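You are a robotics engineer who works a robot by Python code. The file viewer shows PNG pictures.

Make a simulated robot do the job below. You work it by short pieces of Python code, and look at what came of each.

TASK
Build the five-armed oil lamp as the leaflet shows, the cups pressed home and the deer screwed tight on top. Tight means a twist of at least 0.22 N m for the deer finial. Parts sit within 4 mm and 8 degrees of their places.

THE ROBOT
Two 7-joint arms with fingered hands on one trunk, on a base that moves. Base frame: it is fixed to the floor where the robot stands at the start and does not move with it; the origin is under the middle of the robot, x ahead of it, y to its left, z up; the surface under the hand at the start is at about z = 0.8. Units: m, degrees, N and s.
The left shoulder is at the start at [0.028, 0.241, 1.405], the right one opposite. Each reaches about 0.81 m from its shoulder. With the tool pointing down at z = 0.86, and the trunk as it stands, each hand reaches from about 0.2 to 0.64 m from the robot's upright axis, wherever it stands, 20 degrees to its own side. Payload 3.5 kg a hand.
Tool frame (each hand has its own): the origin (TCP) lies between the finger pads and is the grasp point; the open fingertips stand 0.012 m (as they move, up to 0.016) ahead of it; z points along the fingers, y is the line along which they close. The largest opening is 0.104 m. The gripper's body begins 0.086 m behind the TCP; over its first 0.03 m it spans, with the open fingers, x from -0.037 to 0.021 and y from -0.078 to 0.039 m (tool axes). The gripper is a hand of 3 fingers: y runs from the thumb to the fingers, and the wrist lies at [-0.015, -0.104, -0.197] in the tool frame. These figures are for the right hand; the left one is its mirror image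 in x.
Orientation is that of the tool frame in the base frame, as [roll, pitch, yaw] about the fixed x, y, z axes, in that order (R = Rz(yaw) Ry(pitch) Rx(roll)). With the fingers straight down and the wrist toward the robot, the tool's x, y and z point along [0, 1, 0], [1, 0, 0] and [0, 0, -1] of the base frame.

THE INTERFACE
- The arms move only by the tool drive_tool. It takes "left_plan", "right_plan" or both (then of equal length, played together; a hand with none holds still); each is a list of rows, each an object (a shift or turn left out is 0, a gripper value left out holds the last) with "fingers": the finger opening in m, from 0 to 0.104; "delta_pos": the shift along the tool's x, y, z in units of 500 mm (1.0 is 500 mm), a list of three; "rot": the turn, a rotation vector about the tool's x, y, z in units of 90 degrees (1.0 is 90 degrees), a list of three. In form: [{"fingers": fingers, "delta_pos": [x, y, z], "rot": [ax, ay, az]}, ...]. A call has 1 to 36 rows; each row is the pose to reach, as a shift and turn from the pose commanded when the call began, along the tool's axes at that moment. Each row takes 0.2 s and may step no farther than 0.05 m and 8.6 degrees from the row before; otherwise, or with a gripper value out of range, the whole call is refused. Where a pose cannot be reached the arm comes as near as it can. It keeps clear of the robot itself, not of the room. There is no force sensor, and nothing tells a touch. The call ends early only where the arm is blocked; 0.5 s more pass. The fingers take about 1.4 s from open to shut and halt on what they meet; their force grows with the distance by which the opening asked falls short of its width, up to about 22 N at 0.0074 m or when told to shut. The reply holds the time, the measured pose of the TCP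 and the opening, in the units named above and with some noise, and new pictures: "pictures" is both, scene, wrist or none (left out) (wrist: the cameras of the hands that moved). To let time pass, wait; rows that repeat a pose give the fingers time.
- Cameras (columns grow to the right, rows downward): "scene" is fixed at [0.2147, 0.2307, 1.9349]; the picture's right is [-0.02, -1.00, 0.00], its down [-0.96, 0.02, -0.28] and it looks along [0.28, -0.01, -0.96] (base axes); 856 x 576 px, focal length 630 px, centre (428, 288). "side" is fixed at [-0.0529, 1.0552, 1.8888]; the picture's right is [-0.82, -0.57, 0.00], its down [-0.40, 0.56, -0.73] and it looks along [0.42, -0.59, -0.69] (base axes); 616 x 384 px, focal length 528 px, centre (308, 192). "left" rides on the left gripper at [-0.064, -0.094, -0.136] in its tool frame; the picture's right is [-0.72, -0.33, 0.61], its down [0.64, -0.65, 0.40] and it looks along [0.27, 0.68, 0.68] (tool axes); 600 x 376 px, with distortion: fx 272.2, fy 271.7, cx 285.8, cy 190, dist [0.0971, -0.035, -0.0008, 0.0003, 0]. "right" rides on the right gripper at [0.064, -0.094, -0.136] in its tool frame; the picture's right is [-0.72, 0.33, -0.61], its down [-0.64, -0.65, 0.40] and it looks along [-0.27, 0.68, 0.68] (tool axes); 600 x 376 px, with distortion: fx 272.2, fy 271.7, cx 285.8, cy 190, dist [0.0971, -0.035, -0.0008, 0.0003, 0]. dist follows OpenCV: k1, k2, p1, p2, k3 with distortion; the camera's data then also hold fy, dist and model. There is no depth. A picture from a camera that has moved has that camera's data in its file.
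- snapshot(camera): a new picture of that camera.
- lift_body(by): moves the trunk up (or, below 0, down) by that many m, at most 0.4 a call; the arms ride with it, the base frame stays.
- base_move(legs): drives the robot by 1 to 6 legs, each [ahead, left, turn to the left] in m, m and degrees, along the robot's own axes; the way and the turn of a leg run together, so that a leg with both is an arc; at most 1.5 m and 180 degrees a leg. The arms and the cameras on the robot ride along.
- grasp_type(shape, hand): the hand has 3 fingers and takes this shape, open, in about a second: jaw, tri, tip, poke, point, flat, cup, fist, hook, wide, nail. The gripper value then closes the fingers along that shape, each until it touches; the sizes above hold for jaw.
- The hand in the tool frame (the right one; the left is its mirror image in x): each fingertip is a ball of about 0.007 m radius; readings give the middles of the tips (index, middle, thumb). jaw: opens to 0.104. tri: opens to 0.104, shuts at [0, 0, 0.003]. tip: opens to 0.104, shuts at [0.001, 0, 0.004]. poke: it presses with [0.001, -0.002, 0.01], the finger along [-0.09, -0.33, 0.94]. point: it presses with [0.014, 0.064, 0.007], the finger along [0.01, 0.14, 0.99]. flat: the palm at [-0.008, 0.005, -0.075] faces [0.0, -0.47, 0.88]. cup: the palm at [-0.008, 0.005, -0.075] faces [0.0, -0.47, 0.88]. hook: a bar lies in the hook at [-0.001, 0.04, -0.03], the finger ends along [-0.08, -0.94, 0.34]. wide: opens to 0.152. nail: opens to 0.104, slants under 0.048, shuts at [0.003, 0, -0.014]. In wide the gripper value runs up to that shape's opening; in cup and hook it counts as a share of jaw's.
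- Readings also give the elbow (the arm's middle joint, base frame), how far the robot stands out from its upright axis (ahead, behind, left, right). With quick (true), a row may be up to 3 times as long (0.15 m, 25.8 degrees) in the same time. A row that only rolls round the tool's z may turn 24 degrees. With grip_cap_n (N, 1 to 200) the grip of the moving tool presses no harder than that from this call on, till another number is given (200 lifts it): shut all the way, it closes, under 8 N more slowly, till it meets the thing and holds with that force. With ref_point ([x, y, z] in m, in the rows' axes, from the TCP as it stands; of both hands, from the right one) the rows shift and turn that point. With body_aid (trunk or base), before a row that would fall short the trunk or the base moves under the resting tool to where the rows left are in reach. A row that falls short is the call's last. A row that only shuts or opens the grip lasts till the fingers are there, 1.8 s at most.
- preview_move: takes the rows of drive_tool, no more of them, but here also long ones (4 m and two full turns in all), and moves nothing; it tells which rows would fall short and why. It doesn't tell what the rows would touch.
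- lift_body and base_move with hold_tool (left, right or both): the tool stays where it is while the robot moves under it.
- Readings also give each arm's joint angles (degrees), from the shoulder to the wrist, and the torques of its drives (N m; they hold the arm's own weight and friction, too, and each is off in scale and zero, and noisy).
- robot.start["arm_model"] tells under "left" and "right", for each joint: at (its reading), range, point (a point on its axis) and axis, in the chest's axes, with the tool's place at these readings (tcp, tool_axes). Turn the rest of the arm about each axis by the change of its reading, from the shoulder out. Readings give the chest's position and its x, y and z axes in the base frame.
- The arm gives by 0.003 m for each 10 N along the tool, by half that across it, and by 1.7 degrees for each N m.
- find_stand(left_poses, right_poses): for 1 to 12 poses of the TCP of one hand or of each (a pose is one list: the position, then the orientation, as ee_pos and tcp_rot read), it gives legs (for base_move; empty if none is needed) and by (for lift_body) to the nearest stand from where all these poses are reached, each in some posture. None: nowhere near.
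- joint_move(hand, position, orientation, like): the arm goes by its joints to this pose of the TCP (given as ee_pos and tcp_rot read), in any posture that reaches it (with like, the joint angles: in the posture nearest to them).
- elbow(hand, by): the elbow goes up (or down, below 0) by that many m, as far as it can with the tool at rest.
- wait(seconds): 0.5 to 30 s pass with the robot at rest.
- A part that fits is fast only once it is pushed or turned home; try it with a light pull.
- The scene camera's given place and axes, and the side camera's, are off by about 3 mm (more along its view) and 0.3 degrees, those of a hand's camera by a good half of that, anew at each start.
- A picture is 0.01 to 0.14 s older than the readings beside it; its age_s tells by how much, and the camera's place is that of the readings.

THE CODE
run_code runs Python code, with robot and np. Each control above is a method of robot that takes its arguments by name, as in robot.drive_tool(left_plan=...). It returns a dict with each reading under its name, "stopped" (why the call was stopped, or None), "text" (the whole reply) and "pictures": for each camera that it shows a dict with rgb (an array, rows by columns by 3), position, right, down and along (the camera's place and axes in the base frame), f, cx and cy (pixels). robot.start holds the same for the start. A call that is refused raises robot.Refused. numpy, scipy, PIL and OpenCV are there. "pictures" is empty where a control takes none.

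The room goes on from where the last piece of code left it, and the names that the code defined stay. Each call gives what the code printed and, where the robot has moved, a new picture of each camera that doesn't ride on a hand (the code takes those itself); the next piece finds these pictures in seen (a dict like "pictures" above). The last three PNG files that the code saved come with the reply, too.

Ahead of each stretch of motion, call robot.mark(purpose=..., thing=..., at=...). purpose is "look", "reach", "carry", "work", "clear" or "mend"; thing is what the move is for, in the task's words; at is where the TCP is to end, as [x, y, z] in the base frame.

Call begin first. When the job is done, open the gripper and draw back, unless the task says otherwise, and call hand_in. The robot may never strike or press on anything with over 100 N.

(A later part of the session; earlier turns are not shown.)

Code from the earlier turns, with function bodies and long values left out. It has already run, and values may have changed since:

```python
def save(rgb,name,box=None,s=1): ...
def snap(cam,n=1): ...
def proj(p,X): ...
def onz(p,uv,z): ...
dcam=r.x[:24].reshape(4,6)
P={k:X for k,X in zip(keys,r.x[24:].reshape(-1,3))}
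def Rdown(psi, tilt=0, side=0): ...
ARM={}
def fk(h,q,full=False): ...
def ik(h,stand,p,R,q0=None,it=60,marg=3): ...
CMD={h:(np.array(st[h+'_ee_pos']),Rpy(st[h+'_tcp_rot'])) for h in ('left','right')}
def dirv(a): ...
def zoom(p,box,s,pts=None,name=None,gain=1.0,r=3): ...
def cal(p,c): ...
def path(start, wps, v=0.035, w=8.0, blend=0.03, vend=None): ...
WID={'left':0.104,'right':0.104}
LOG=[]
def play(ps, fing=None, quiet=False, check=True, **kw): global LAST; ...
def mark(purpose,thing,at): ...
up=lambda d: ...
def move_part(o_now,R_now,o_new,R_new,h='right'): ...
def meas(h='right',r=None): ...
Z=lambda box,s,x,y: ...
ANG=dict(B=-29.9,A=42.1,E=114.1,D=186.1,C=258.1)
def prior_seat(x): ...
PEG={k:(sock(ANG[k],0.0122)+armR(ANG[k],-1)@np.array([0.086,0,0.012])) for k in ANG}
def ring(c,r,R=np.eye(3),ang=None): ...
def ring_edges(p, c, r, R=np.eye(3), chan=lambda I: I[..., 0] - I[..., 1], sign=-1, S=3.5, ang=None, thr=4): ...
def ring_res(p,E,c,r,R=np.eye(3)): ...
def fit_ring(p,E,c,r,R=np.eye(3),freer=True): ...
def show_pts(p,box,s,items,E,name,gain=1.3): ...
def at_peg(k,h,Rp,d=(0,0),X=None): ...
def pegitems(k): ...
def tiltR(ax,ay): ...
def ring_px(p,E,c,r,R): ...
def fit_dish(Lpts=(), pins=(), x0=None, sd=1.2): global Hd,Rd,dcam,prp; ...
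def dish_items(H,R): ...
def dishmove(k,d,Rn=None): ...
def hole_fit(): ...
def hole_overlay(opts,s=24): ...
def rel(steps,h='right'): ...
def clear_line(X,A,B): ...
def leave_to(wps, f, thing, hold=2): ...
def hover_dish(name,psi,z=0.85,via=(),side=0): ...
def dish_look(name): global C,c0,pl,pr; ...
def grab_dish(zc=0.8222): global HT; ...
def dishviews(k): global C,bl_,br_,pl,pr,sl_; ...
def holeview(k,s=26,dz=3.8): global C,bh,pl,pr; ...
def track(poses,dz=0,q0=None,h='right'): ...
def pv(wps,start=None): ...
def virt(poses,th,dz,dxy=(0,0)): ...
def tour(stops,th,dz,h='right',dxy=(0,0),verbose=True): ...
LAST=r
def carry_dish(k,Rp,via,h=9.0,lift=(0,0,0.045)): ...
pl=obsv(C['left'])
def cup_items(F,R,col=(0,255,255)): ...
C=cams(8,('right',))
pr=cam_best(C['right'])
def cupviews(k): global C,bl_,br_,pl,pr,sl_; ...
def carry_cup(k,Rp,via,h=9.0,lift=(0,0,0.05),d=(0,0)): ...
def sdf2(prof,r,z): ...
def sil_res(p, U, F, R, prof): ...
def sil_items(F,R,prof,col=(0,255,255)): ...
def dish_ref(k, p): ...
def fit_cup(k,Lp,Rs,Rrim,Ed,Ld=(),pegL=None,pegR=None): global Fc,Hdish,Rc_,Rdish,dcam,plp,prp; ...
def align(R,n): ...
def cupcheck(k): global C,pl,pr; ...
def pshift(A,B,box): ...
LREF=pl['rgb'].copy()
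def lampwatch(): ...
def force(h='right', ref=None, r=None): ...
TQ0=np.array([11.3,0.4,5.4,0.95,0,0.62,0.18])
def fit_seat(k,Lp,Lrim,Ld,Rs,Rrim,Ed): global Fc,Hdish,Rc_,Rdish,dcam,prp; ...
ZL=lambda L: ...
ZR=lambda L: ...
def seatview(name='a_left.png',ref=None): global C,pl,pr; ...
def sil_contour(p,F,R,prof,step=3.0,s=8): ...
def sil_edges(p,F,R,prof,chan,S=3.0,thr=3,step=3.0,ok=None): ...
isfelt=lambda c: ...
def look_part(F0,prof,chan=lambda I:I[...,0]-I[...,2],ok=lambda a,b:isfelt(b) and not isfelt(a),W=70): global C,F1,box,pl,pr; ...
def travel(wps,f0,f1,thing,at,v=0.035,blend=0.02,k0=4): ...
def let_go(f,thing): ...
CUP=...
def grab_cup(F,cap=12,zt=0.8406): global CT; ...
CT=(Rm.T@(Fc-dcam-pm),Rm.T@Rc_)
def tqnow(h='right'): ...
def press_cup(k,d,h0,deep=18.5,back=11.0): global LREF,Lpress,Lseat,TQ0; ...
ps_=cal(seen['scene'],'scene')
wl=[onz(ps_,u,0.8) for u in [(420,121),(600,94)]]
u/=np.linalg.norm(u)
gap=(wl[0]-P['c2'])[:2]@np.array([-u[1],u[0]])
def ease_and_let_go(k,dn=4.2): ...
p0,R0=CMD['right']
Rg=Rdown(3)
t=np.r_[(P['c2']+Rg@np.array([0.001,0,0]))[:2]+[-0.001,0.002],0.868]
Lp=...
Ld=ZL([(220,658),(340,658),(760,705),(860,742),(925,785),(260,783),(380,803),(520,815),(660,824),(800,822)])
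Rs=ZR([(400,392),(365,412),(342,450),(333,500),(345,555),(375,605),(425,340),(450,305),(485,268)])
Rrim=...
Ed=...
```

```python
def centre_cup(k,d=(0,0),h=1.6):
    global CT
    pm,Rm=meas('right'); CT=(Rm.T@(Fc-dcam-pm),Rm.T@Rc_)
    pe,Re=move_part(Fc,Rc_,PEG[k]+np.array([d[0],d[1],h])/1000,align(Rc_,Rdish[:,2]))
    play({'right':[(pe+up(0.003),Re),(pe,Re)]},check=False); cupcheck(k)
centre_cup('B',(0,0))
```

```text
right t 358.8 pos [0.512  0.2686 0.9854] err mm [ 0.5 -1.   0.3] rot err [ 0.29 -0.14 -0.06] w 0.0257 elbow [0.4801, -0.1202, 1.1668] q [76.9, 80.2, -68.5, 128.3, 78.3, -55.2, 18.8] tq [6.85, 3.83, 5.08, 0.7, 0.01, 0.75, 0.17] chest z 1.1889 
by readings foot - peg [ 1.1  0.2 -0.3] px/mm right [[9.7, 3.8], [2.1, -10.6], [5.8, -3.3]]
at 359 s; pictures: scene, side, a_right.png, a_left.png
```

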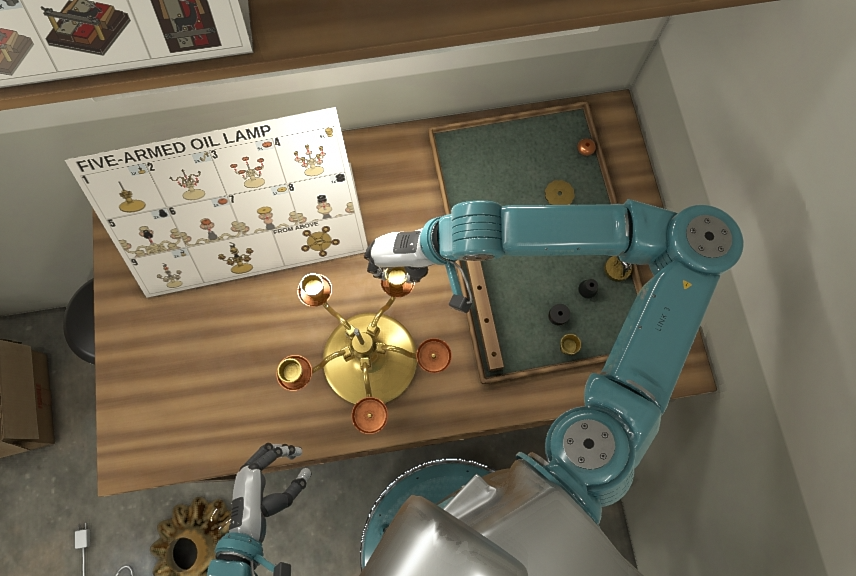

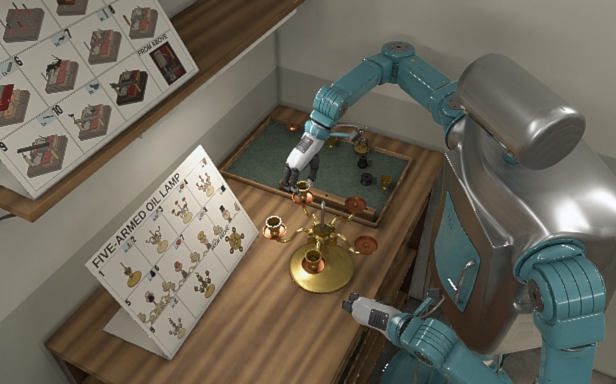

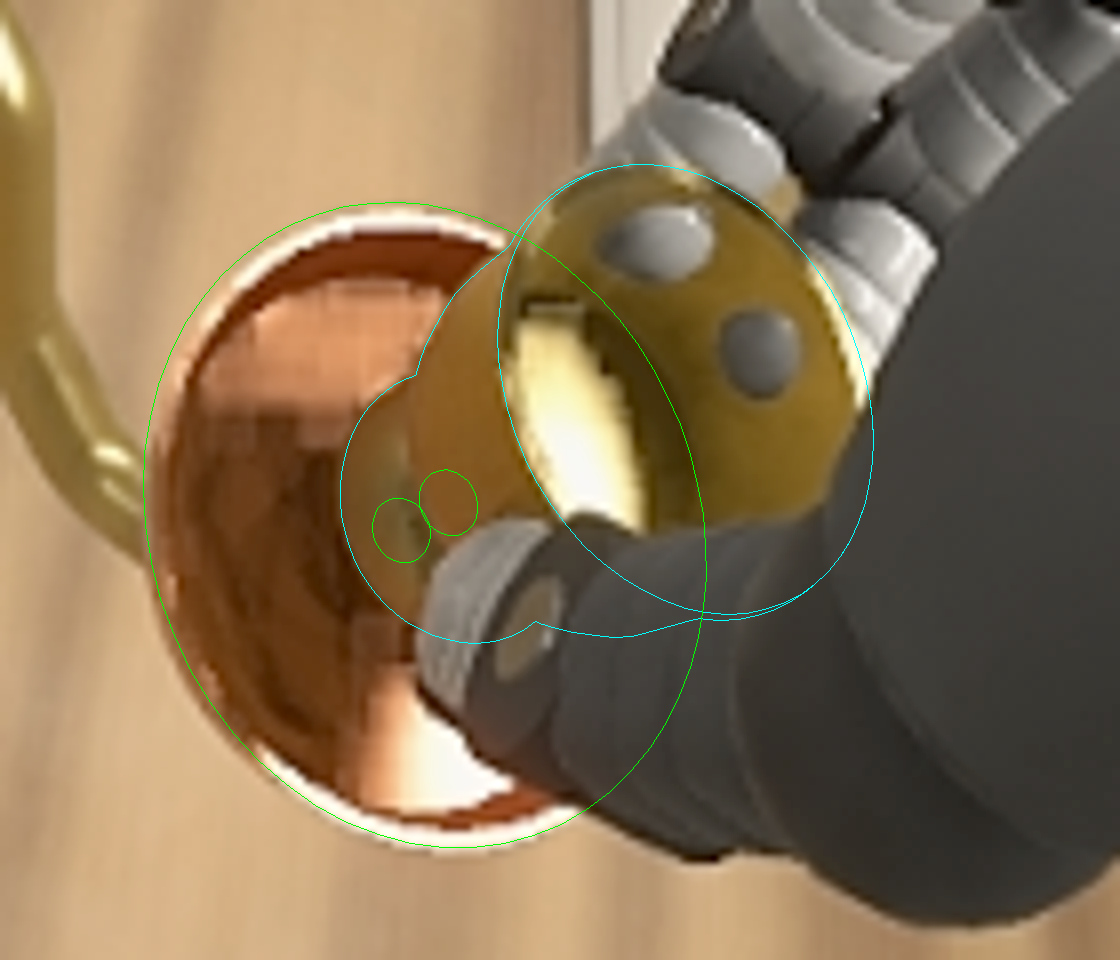

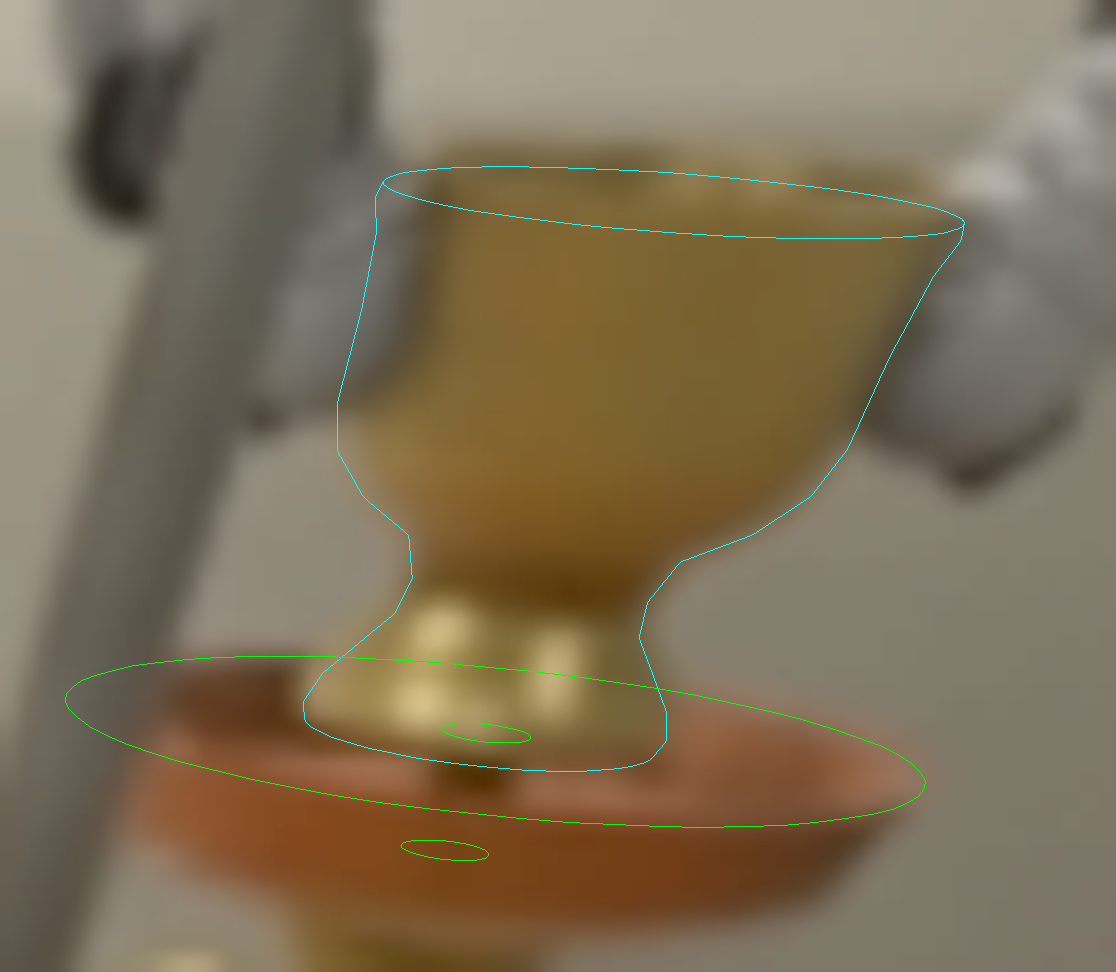

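```python
press_cup('B',(-0.2,0.1),1.0,deep=19.0,back=11.5)
```

```text
right t 359.8 pos [0.5113 0.2688 0.981 ] err mm [-0.  -0.9  0.9] rot err [ 0.2  -0.17 -0.02] w 0.0257 elbow [0.4796, -0.1196, 1.1653] q [76.3, 80.0, -68.8, 128.3, 77.3, -54.7, 19.2] tq [6.85, 2.85, 5.23, 0.61, 0.18, 0.87, 0.17] chest z 1.1889 
cup shift in hand px [0.61 1.54] force [-0.5  0.4  0.3]
by readings foot - peg [ 0.4  0.3 -4.7] px/mm right [[9.7, 3.9], [2.1, -10.7], [6.0, -3.4]]
CAUGHT?
at 360 s; pictures: scene, side, a_right.png, a_left.png
```

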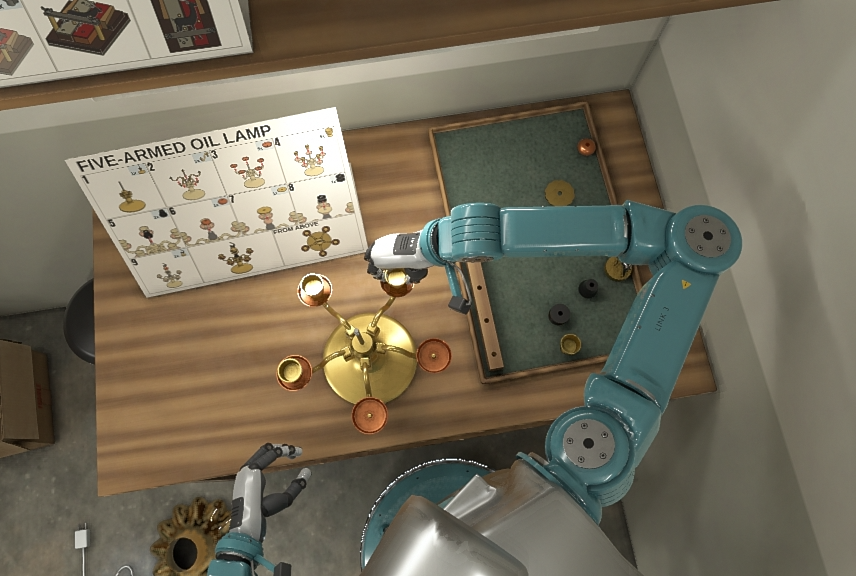

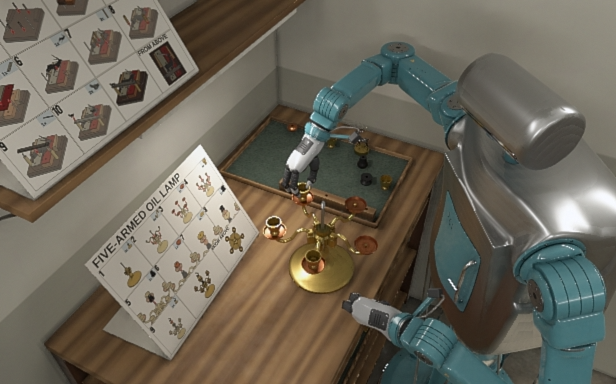

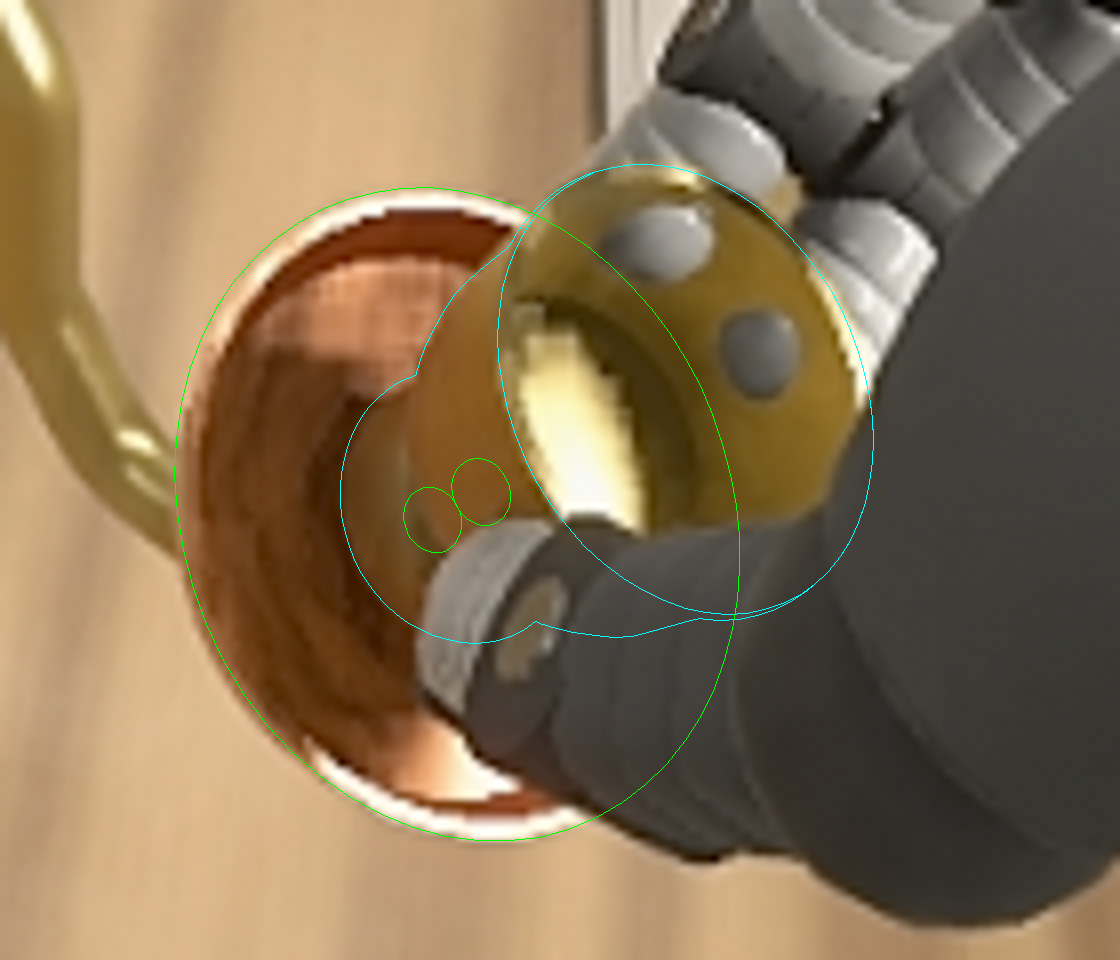

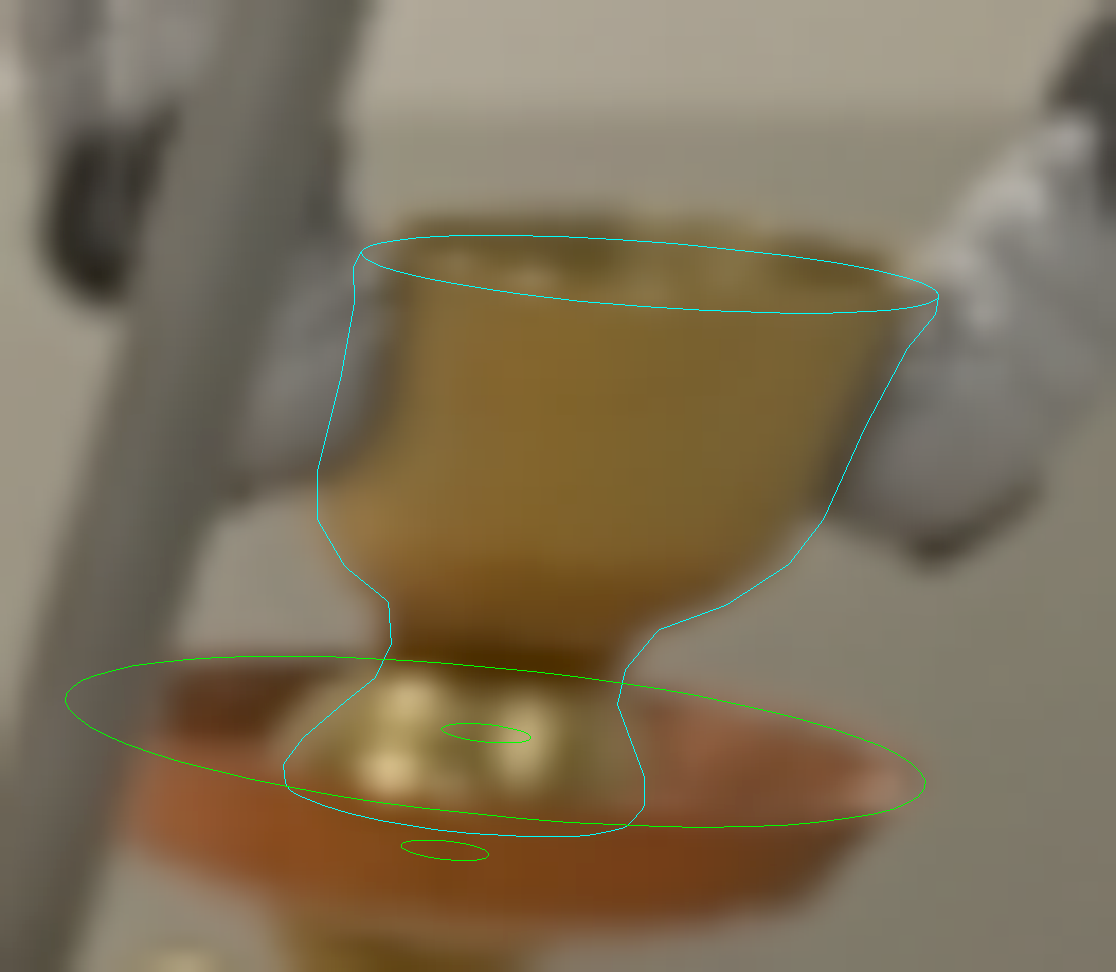

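```python
def press_only(k,deep=19.0,back=11.5):
    global Lpress,Lseat
    Lseat=snap('left',6)['rgb']; o=np.r_[dirv(ANG[k])[:2]*0.8,0]; mark('work','cup',CMD['right'][0]-up(0.006))
    play({'right':rel([o*0+(0,0,-3.5),o*0.4+(0,0,-7.5),o*0.7+(0,0,-11.5),o+(0,0,-(deep-4))])},{'right':[0.018]*4},check=False,grip_cap_n=20)
    Lpress=snap('left',6)['rgb']; print('press force',force(ref=TQ0)[0]); pl['rgb']=Lpress; lampwatch()
    play({'right':rel([-o*0.4+(0,0,4.0),-o+(0,0,8.2),-o*1.3+(0,0,back)])},check=False,grip_cap_n=8)
    seatview(); print('pull force',force(ref=TQ0)[0]); sc=min(sl_,620/(bl_[2]-bl_[0]))
    save(np.hstack([zoom({'rgb':im},(bl_[0],bl_[1]+4,bl_[2],bl_[3]+8),sc,gain=1.3) for im in (Lseat,Lpress,pl['rgb'])]),'a_left.png'); return True
def press_cup(k,d,h0,deep=19.0,back=11.5):
    global TQ0,LREF
    TQ0=tqnow(); R0img=pr['rgb'].copy(); LREF=pl['rgb'].copy(); pm,Rm=meas('right')
    c=proj(pr,pm+Rm@CT[0]+up(0.034))[0]; rb=(c[0]-18,c[1]-32,c[0]+16,c[1]-18)
    mark('work','cup',CMD['right'][0]-up((h0+8)/1000))
    play({'right':rel([(d[0],d[1],-h0*0.6),(d[0],d[1],-h0-1.6),(d[0],d[1],-h0-4.0)])},check=False)
    s=pshift(R0img,snap('right',4)['rgb'],rb); Fv=force(ref=TQ0)[0]; print('cup shift in hand px',s.round(2),'force',Fv)
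    if not (np.linalg.norm(s)<1.5 and Fv[2]>-1.8): cupcheck(k); print('CAUGHT?'); return False
    return press_only(k,deep,back)
press_only('B')
```

```text
right t 360.8 pos [0.5142 0.2692 0.9737] err mm [ 2.3 -0.1  8.6] rot err [ 0.67 -0.41 -0.11] w 0.0243 elbow [0.4803, -0.1186, 1.1646] q [74.9, 80.1, -69.3, 127.8, 76.1, -52.8, 18.9] tq [2.13, 2.12, 1.18, 1.2, 0.32, -0.3, 0.11] chest z 1.1895 
press force [ -1.5   0.9 -11. ]
lamp px {'leaflet': [-0.14, 0.43], 'rodtop': [-0.93, 0.48], 'hub': [-0.66, -0.33], 'baseR': [-0.11, -0.97], 'baseL': [-0.26, -0.61]}
right t 361.9 pos [0.5119 0.2691 0.977 ] err mm [ 0.9 -0.7  0.4] rot err [ 0.19 -0.08 -0.02] w 0.0242 elbow [0.4803, -0.1186, 1.1646] q [75.5, 80.0, -68.7, 128.0, 77.1, -54.1, 18.8] tq [7.3, 3.07, 5.4, 0.71, -0.04, 0.78, 0.19] chest z 1.1892 
pull force [ 0.1 -0.1  0.9]
at 362 s; pictures: scene, side, a_right.png, a_left.png
```

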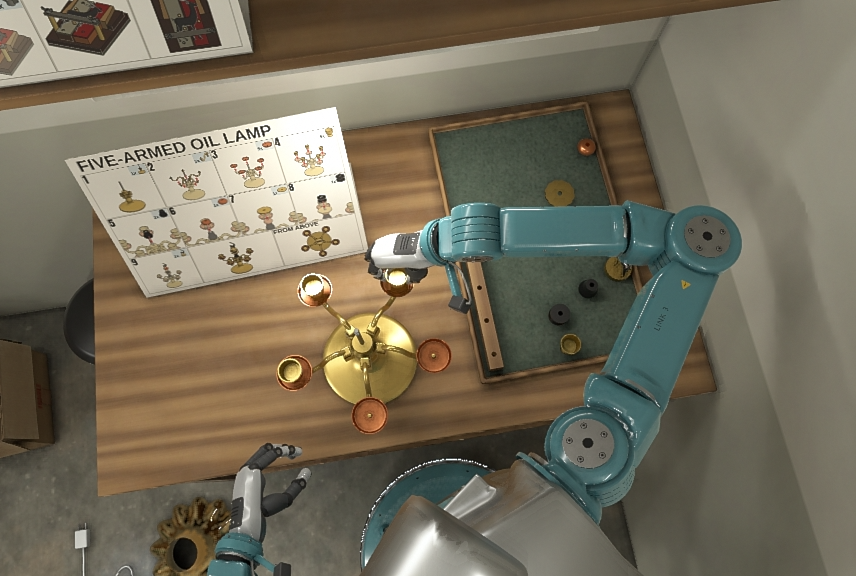

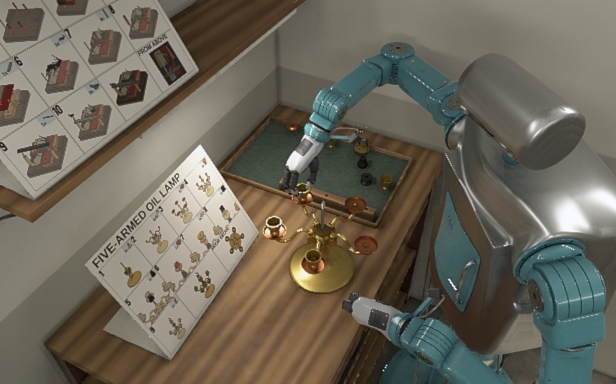

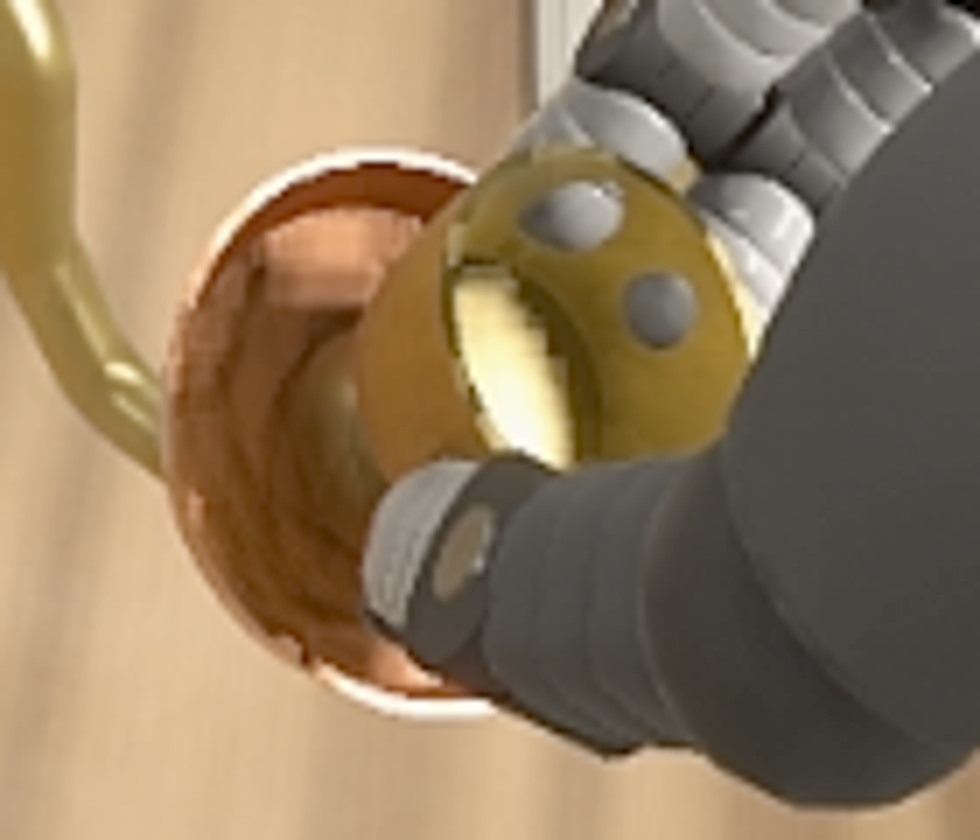

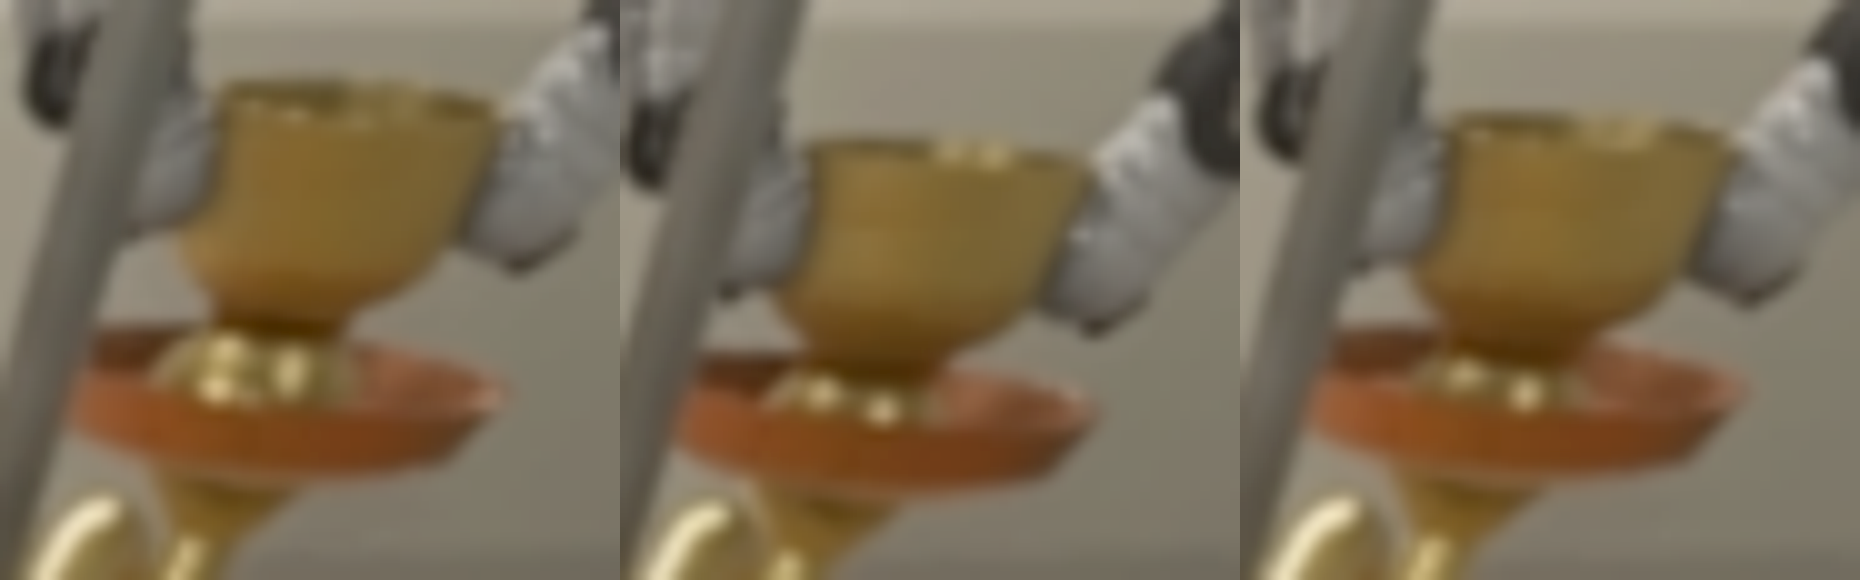

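```python
def pull_more(k,dz):
    Lp0=pl['rgb'].copy(); o=-np.r_[dirv(ANG[k])[:2]*0.25*dz,0]
    play({'right':rel([o*0.5+(0,0,dz/2),o+(0,0,dz)])},check=False); seatview(); print('pull force',force(ref=TQ0)[0]); sc=min(sl_,620/(bl_[2]-bl_[0]))
    save(np.hstack([zoom({'rgb':im},(bl_[0],bl_[1]+4,bl_[2],bl_[3]+8),sc,gain=1.3) for im in (Lseat,Lp0,pl['rgb'])]),'a_left.png')
pull_more('B',2.7)
```

```text
right t 362.8 pos [0.5122 0.2695 0.981 ] err mm [ 1.8 -0.6  1.8] rot err [ 0.17 -0.18  0.1 ] w 0.0235 elbow [0.481, -0.1208, 1.1663] q [75.8, 80.0, -68.4, 128.3, 77.3, -54.7, 19.1] tq [8.03, 4.57, 5.87, 0.63, -0.12, 0.86, 0.2] chest z 1.1892 
pull force [ 0.4 -0.8  2.6]
at 363 s; pictures: scene, side, a_right.png, a_left.png
```

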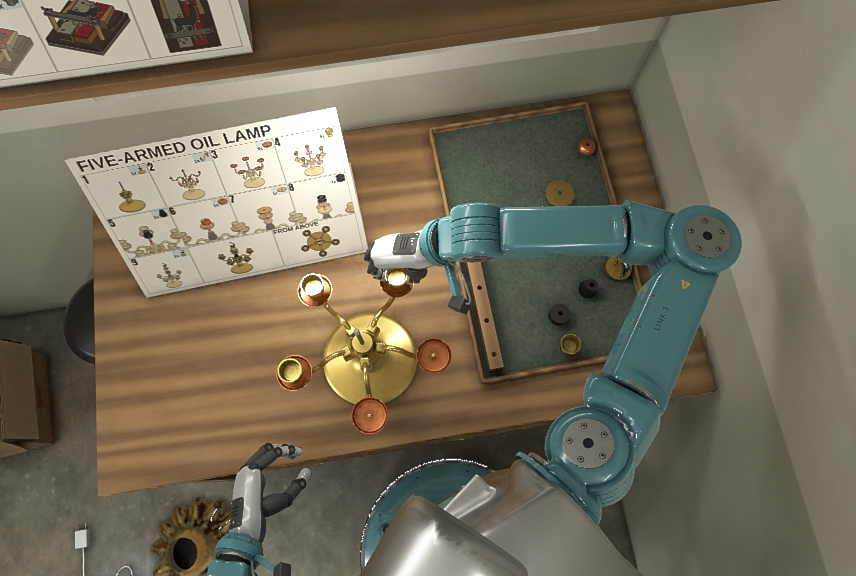

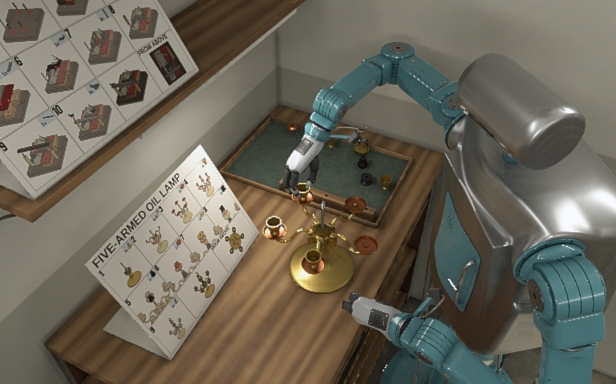

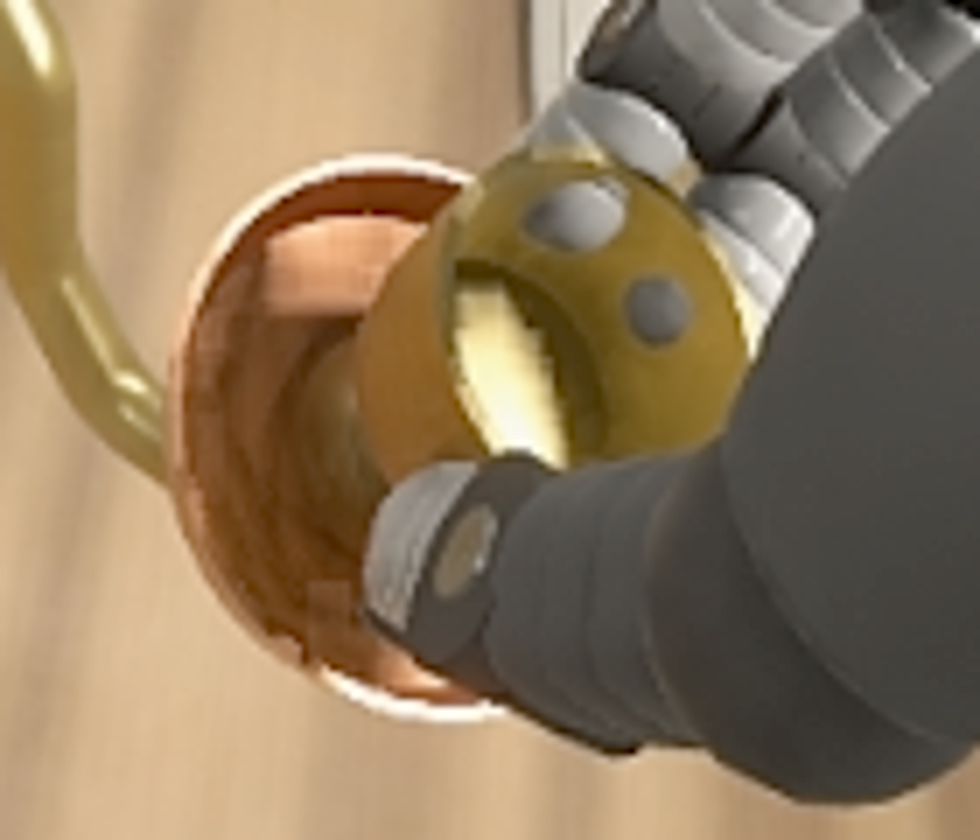

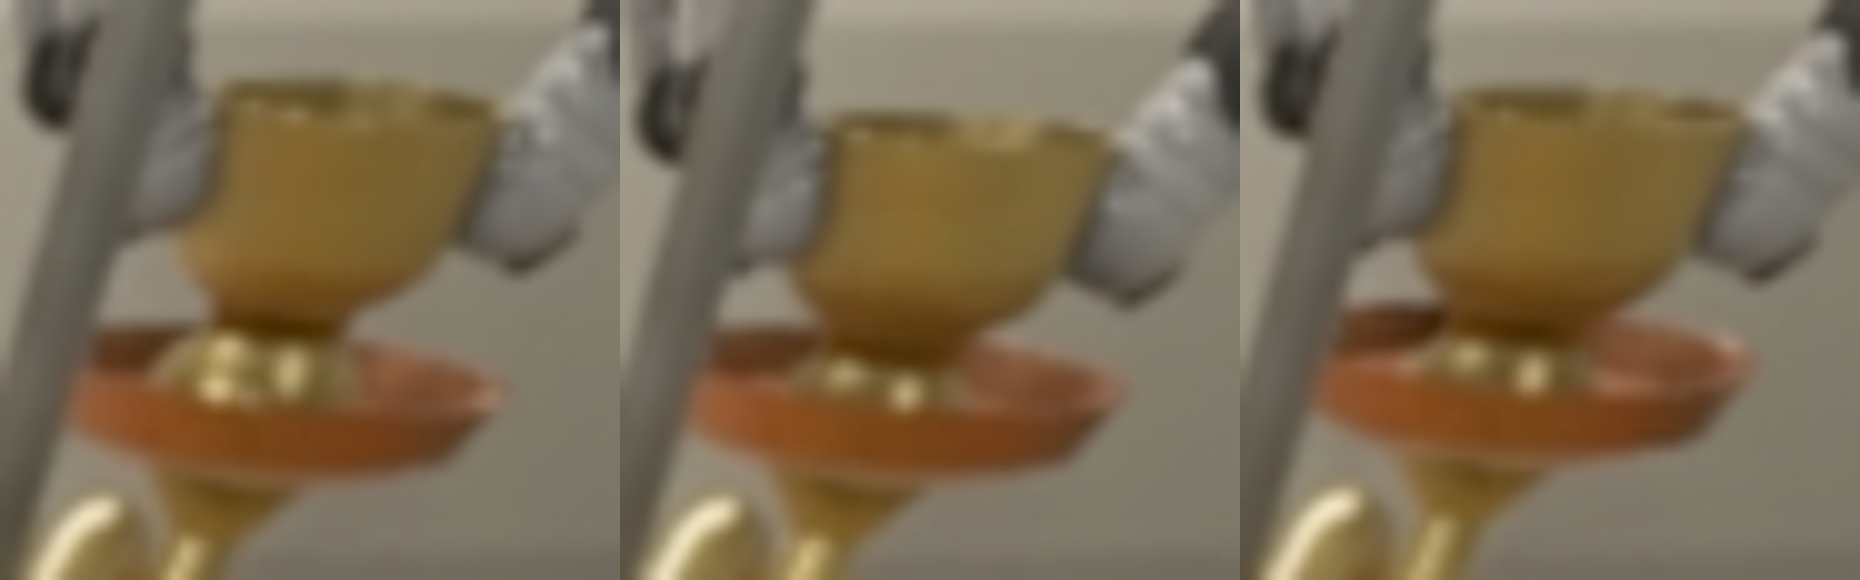

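```python
wl=[onz(ps_,u,0.8) for u in [(629,91),(718,390)]]; print(wl); uw=(wl[0]-wl[1])[:2]; uw/=np.linalg.norm(uw); NW=np.array([-uw[1],uw[0]]); walld=lambda p:(np.asarray(p)-wl[0])[:2]@NW
def tour2(stops,start=None,h='right'):
    cur=start or CMD[h]; q=np.array(LAST[h+'_joint angles']); m=ARM[h]
    for nm,wps in stops:
        ps=path(cur,wps); emax=0; we=ww=9; mg=99
        for pp in ps:
            q,e,pts=ik(h,None,*pp,q,it=80,marg=2); emax=max(emax,e); we=min(we,walld(pts[3])); ww=min(ww,walld(pts[5])); mg=min(mg,np.minimum(q-m['rng'][:,0],m['rng'][:,1]-q).min())
        print('  %-6s maxerr %.1f marg %.0f wall: elbow %.3f wrist %.3f'%(nm,emax*1000,mg,we,ww),q.round(0),'elbow',pts[3].round(2),len(ps)); cur=wps[-1]
A3=lambda x,y,z,psi:(np.array([x,y,z]),Rdown(psi))
for psD,ps5,psC in [(150,170,170),(165,190,180)]:
  tour2([('c4',[A3(0.512,0.269,1.03,75),A3(0.62,0.05,0.99,55),A3(0.664,-0.101,0.92,50),A3(0.664,-0.101,0.84,50)]),
  ('D',[A3(0.664,-0.101,0.92,50),A3(0.56,0.05,1.0,110),A3(0.38,0.2,1.03,psD),A3(0.2996,0.3153,1.02,psD),A3(0.2996,0.3153,0.975,psD)]),
  ('c5',[A3(0.2996,0.3153,1.03,psD),A3(0.36,0.15,1.02,ps5),A3(0.424,-0.029,0.93,ps5),A3(0.424,-0.029,0.84,ps5)]),
  ('C',[A3(0.424,-0.029,0.92,ps5),A3(0.39,0.2,1.02,psC),A3(0.3894,0.215,0.975,psC)])])
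print(pv([A3(0.512,0.269,1.03,75),A3(0.62,0.05,0.99,55),A3(0.664,-0.101,0.84,50),A3(0.56,0.05,1.0,110),A3(0.38,0.2,1.03,160),A3(0.2996,0.3153,0.975,160)]))
```

```text
[array([ 0.9577, -0.2067,  0.8   ]), array([ 0.3412, -0.2955,  0.8   ])]
  c4     maxerr 0.2 marg 15 wall: elbow 0.059 wrist 0.066 [  95.  109. -118.   83.  134.  -34.  -63.] elbow [ 0.37 -0.22  1.18] 18
  D      maxerr 0.0 marg 10 wall: elbow 0.059 wrist 0.065 [ 91.  51. -85. 131. 105. -60. -32.] elbow [0.53 0.03 1.16] 24
  c5     maxerr 0.0 marg 6 wall: elbow 0.064 wrist 0.234 [  77.  105. -106.  118.  112.  -75. -127.] elbow [ 0.39 -0.21  1.2 ] 17
  C      maxerr 0.2 marg 13 wall: elbow 0.065 wrist 0.234 [ 88.  69. -81. 125. 122. -80. -75.] elbow [ 0.51 -0.07  1.17] 13
  c4     maxerr 0.2 marg 15 wall: elbow 0.059 wrist 0.066 [  95.  109. -118.   83.  134.  -34.  -63.] elbow [ 0.37 -0.22  1.18] 18
  D      maxerr 0.0 marg 14 wall: elbow 0.059 wrist 0.065 [ 91.  46. -85. 125. 113. -66. -49.] elbow [0.53 0.05 1.16] 24
  c5     maxerr 0.0 marg 8 wall: elbow 0.073 wrist 0.270 [  75.  101. -102.  121.  105.  -81. -134.] elbow [ 0.41 -0.2   1.19] 17
  C      maxerr 0.2 marg 13 wall: elbow 0.074 wrist 0.270 [ 88.  66. -81. 123. 123. -86. -81.] elbow [ 0.51 -0.05  1.16] 13
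every row is in reach
right fingertips at the last pose, as now bent (base frame): [[0.28, 0.317, 0.972], [0.287, 0.332, 0.972], [0.32, 0.308, 0.973]]
at 363 s; pictures: scene, side
```

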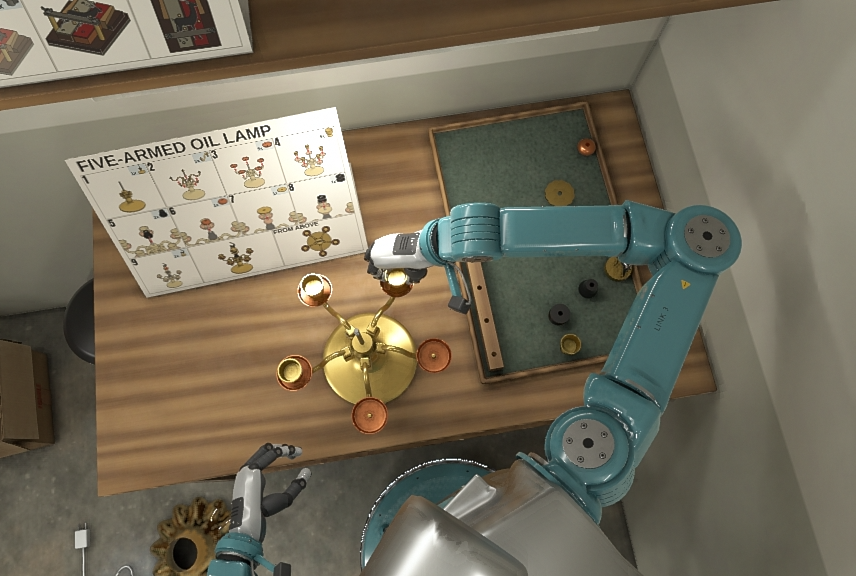

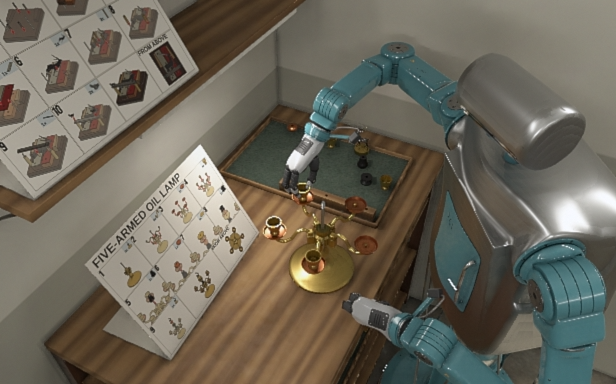

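```python
def swivel(nm,pR,dz=0,shift=(0,0,0),q0=None):
    m=ARM['right']; q=np.array(LAST['right_joint angles']) if q0 is None else np.array(q0,float); p,R=pR; p=np.asarray(p)-np.array(shift)
    for pp in path(CMD['right'],[(p,R)]): q,e,pts=ik('right',None,*pp,q,it=80,marg=2)
    rows=[]
    for sgn in (1,-1):
        qq=q.copy()
        for i in range(60):
            pp,RR,pt,axs=fk('right',qq,True); J=np.vstack([np.cross(axs,pp-pt).T,0.2*axs.T]); nv=np.linalg.svd(J)[2][-1]
            if i==0: nv0=nv*sgn*np.sign(nv[0])
            nv=nv*np.sign(nv@nv0); nv0=nv; qq,e,pts=ik('right',None,p,R,qq+4*nv,it=30,marg=2)
            if e>1e-3 or np.minimum(qq-m['rng'][:,0],m['rng'][:,1]-qq).min()<3: break
            rows.append((pts[3][2]+shift[2],walld(pts[3]+shift),qq.copy(),pts[3]+shift))
    rows.sort(key=lambda t:t[0]); print(nm)
    for z,wd,qq,el in rows[::max(1,len(rows)//7)]: print('    elbow',el.round(2),'wall %.3f'%wd,qq.round(0))
swivel('c4 50',A3(0.664,-0.101,0.84,50)); swivel('c5 170',A3(0.424,-0.029,0.84,170)); swivel('vase 180',A3(0.531,-0.076,0.83,180)); swivel('vase 60',A3(0.531,-0.076,0.83,60))
print([(l[1],l[4]) for l in LOG if abs(l[1][0]-0.46)<0.01 and l[1][1]<-0.1][:2], [(l[1],l[4]) for l in LOG if abs(l[1][0]-0.59)<0.01 and -0.06<l[1][1]<-0.04][:1])
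qA=np.array([84.4,46.9,-74.5,116.5,54.9,-76.7,51.5]); o=track(path(A3(0.495,0.406,0.976,60),[A3(0.495,0.406,1.026,60),A3(0.57,0.30,1.03,45),A3(0.72,0.10,0.97,15),A3(0.863,-0.013,0.913,3),A3(0.863,-0.013,0.87,3)]),q0=qA); print('model A->c2',o[-1][0].round(0),o[-1][2].round(3))
```

```text
c4 50
    elbow [ 0.33 -0.17  0.99] wall 0.130 [ 166.  136. -124.   83.   72.  -79.  -51.]
    elbow [ 0.33 -0.19  1.03] wall 0.102 [ 154.  130. -128.   83.   83.  -69.  -48.]
    elbow [ 0.33 -0.22  1.07] wall 0.081 [ 142.  124. -130.   83.   94.  -59.  -48.]
    elbow [ 0.34 -0.23  1.1 ] wall 0.069 [ 130.  119. -129.   83.  105.  -50.  -50.]
    elbow [ 0.35 -0.23  1.14] wall 0.064 [ 117.  114. -127.   83.  116.  -42.  -54.]
    elbow [ 0.36 -0.23  1.16] wall 0.065 [ 103.  111. -122.   83.  127.  -37.  -59.]
    elbow [ 0.37 -0.22  1.18] wall 0.068 [  90.  108. -116.   83.  138.  -33.  -65.]
    elbow [ 0.38 -0.21  1.2 ] wall 0.074 [  75.  107. -107.   83.  151.  -29.  -74.]
c5 170
    elbow [ 0.31 -0.21  1.05] wall 0.087 [ 143.  128. -142.  118.   92. -111. -119.]
    elbow [ 0.35 -0.23  1.12] wall 0.067 [ 123.  116. -136.  118.  101.  -93. -121.]
    elbow [ 0.37 -0.22  1.17] wall 0.068 [  99.  108. -122.  118.  108.  -81. -124.]
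    elbow [ 0.39 -0.21  1.2 ] wall 0.076 [  75.  105. -104.  118.  113.  -74. -127.]
    elbow [ 0.41 -0.2   1.23] wall 0.089 [  48.  105.  -82.  118.  118.  -67. -130.]
    elbow [ 0.42 -0.18  1.25] wall 0.105 [  23.  107.  -64.  118.  124.  -61. -134.]
    elbow [ 0.44 -0.15  1.28] wall 0.133 [   0.  112.  -48.  118.  133.  -53. -142.]
    elbow [ 0.47 -0.1   1.3 ] wall 0.178 [ -19.  121.  -40.  118.  149.  -45. -155.]
vase 180
    elbow [ 0.42 -0.19  1.15] wall 0.096 [ 125.   98. -144.   89.  107.  -94. -147.]
    elbow [ 0.43 -0.18  1.17] wall 0.100 [ 104.   96. -127.   89.  111.  -90. -149.]
    elbow [ 0.43 -0.18  1.18] wall 0.102 [  83.   95. -108.   89.  113.  -88. -150.]
    elbow [ 0.43 -0.18  1.18] wall 0.105 [  63.   94.  -89.   89.  115.  -87. -150.]
    elbow [ 0.44 -0.17  1.19] wall 0.108 [  39.   95.  -68.   89.  117.  -85. -151.]
    elbow [ 0.44 -0.17  1.2 ] wall 0.112 [  18.   96.  -50.   89.  119.  -83. -152.]
    elbow [ 0.45 -0.16  1.21] wall 0.121 [  -3.   99.  -33.   89.  124.  -79. -155.]
    elbow [ 0.47 -0.13  1.24] wall 0.147 [ -22.  107.  -24.   89.  135.  -71. -161.]
vase 60
    elbow [ 0.22 -0.23  1.06] wall 0.080 [ 128.  144. -123.  110.   91.  -60.  -51.]
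    elbow [ 0.23 -0.25  1.1 ] wall 0.063 [ 119.  139. -124.  110.   97.  -51.  -52.]
    elbow [ 0.25 -0.26  1.13] wall 0.053 [ 109.  134. -124.  110.  105.  -42.  -54.]
    elbow [ 0.26 -0.26  1.17] wall 0.048 [  99.  130. -122.  110.  113.  -34.  -58.]
    elbow [ 0.28 -0.26  1.19] wall 0.048 [  91.  127. -120.  110.  123.  -28.  -65.]
    elbow [ 0.3  -0.25  1.22] wall 0.051 [  81.  124. -117.  110.  135.  -23.  -74.]
    elbow [ 0.31 -0.24  1.23] wall 0.055 [  75.  122. -115.  110.  146.  -20.  -83.]
    elbow [ 0.32 -0.24  1.24] wall 0.058 [  69.  121. -113.  110.  157.  -19.  -93.]
[([0.457, -0.1357, 0.8488], [56.8, 92.8, -118.4, 80.0, 148.7, -57.4, -154.0]), ([0.4599, -0.1321, 0.8221], [53.9, 87.2, -120.5, 75.0, 155.1, -55.5, -158.8])] [([0.591, -0.0497, 0.8856], [69.6, 74.7, -113.7, 53.0, 144.7, -78.3, -144.9])]
model A->c2 [ 70.  72. -76.  48.  78. -40.  22.] [ 0.494 -0.087  1.137]
at 363 s; pictures: none, as the robot has not moved
```

```python
ps_=cal(snap('scene',8),'scene'); pd_=cal(snap('side',8),'side')
A_=zoom(ps_,(590,360,760,576),4,gain=2.0); B_=zoom(ps_,(580,0,750,216),4,gain=1.5); save(np.hstack([A_,B_]),'a_scene.png')
zoom(pd_,(230,20,500,230),6,name='a_side.png',gain=1.6); print(np.array(ARM['right']['pt']).round(3))
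```

```text
[[ 0.02  -0.174  0.   ]
 [ 0.02  -0.24   0.   ]
 [ 0.042 -0.232 -0.087]
 [ 0.121 -0.205 -0.284]
 [ 0.186 -0.185 -0.219]
 [ 0.273 -0.158 -0.053]
 [ 0.307 -0.158 -0.096]]
at 363 s; pictures: a_scene.png, a_side.png
```

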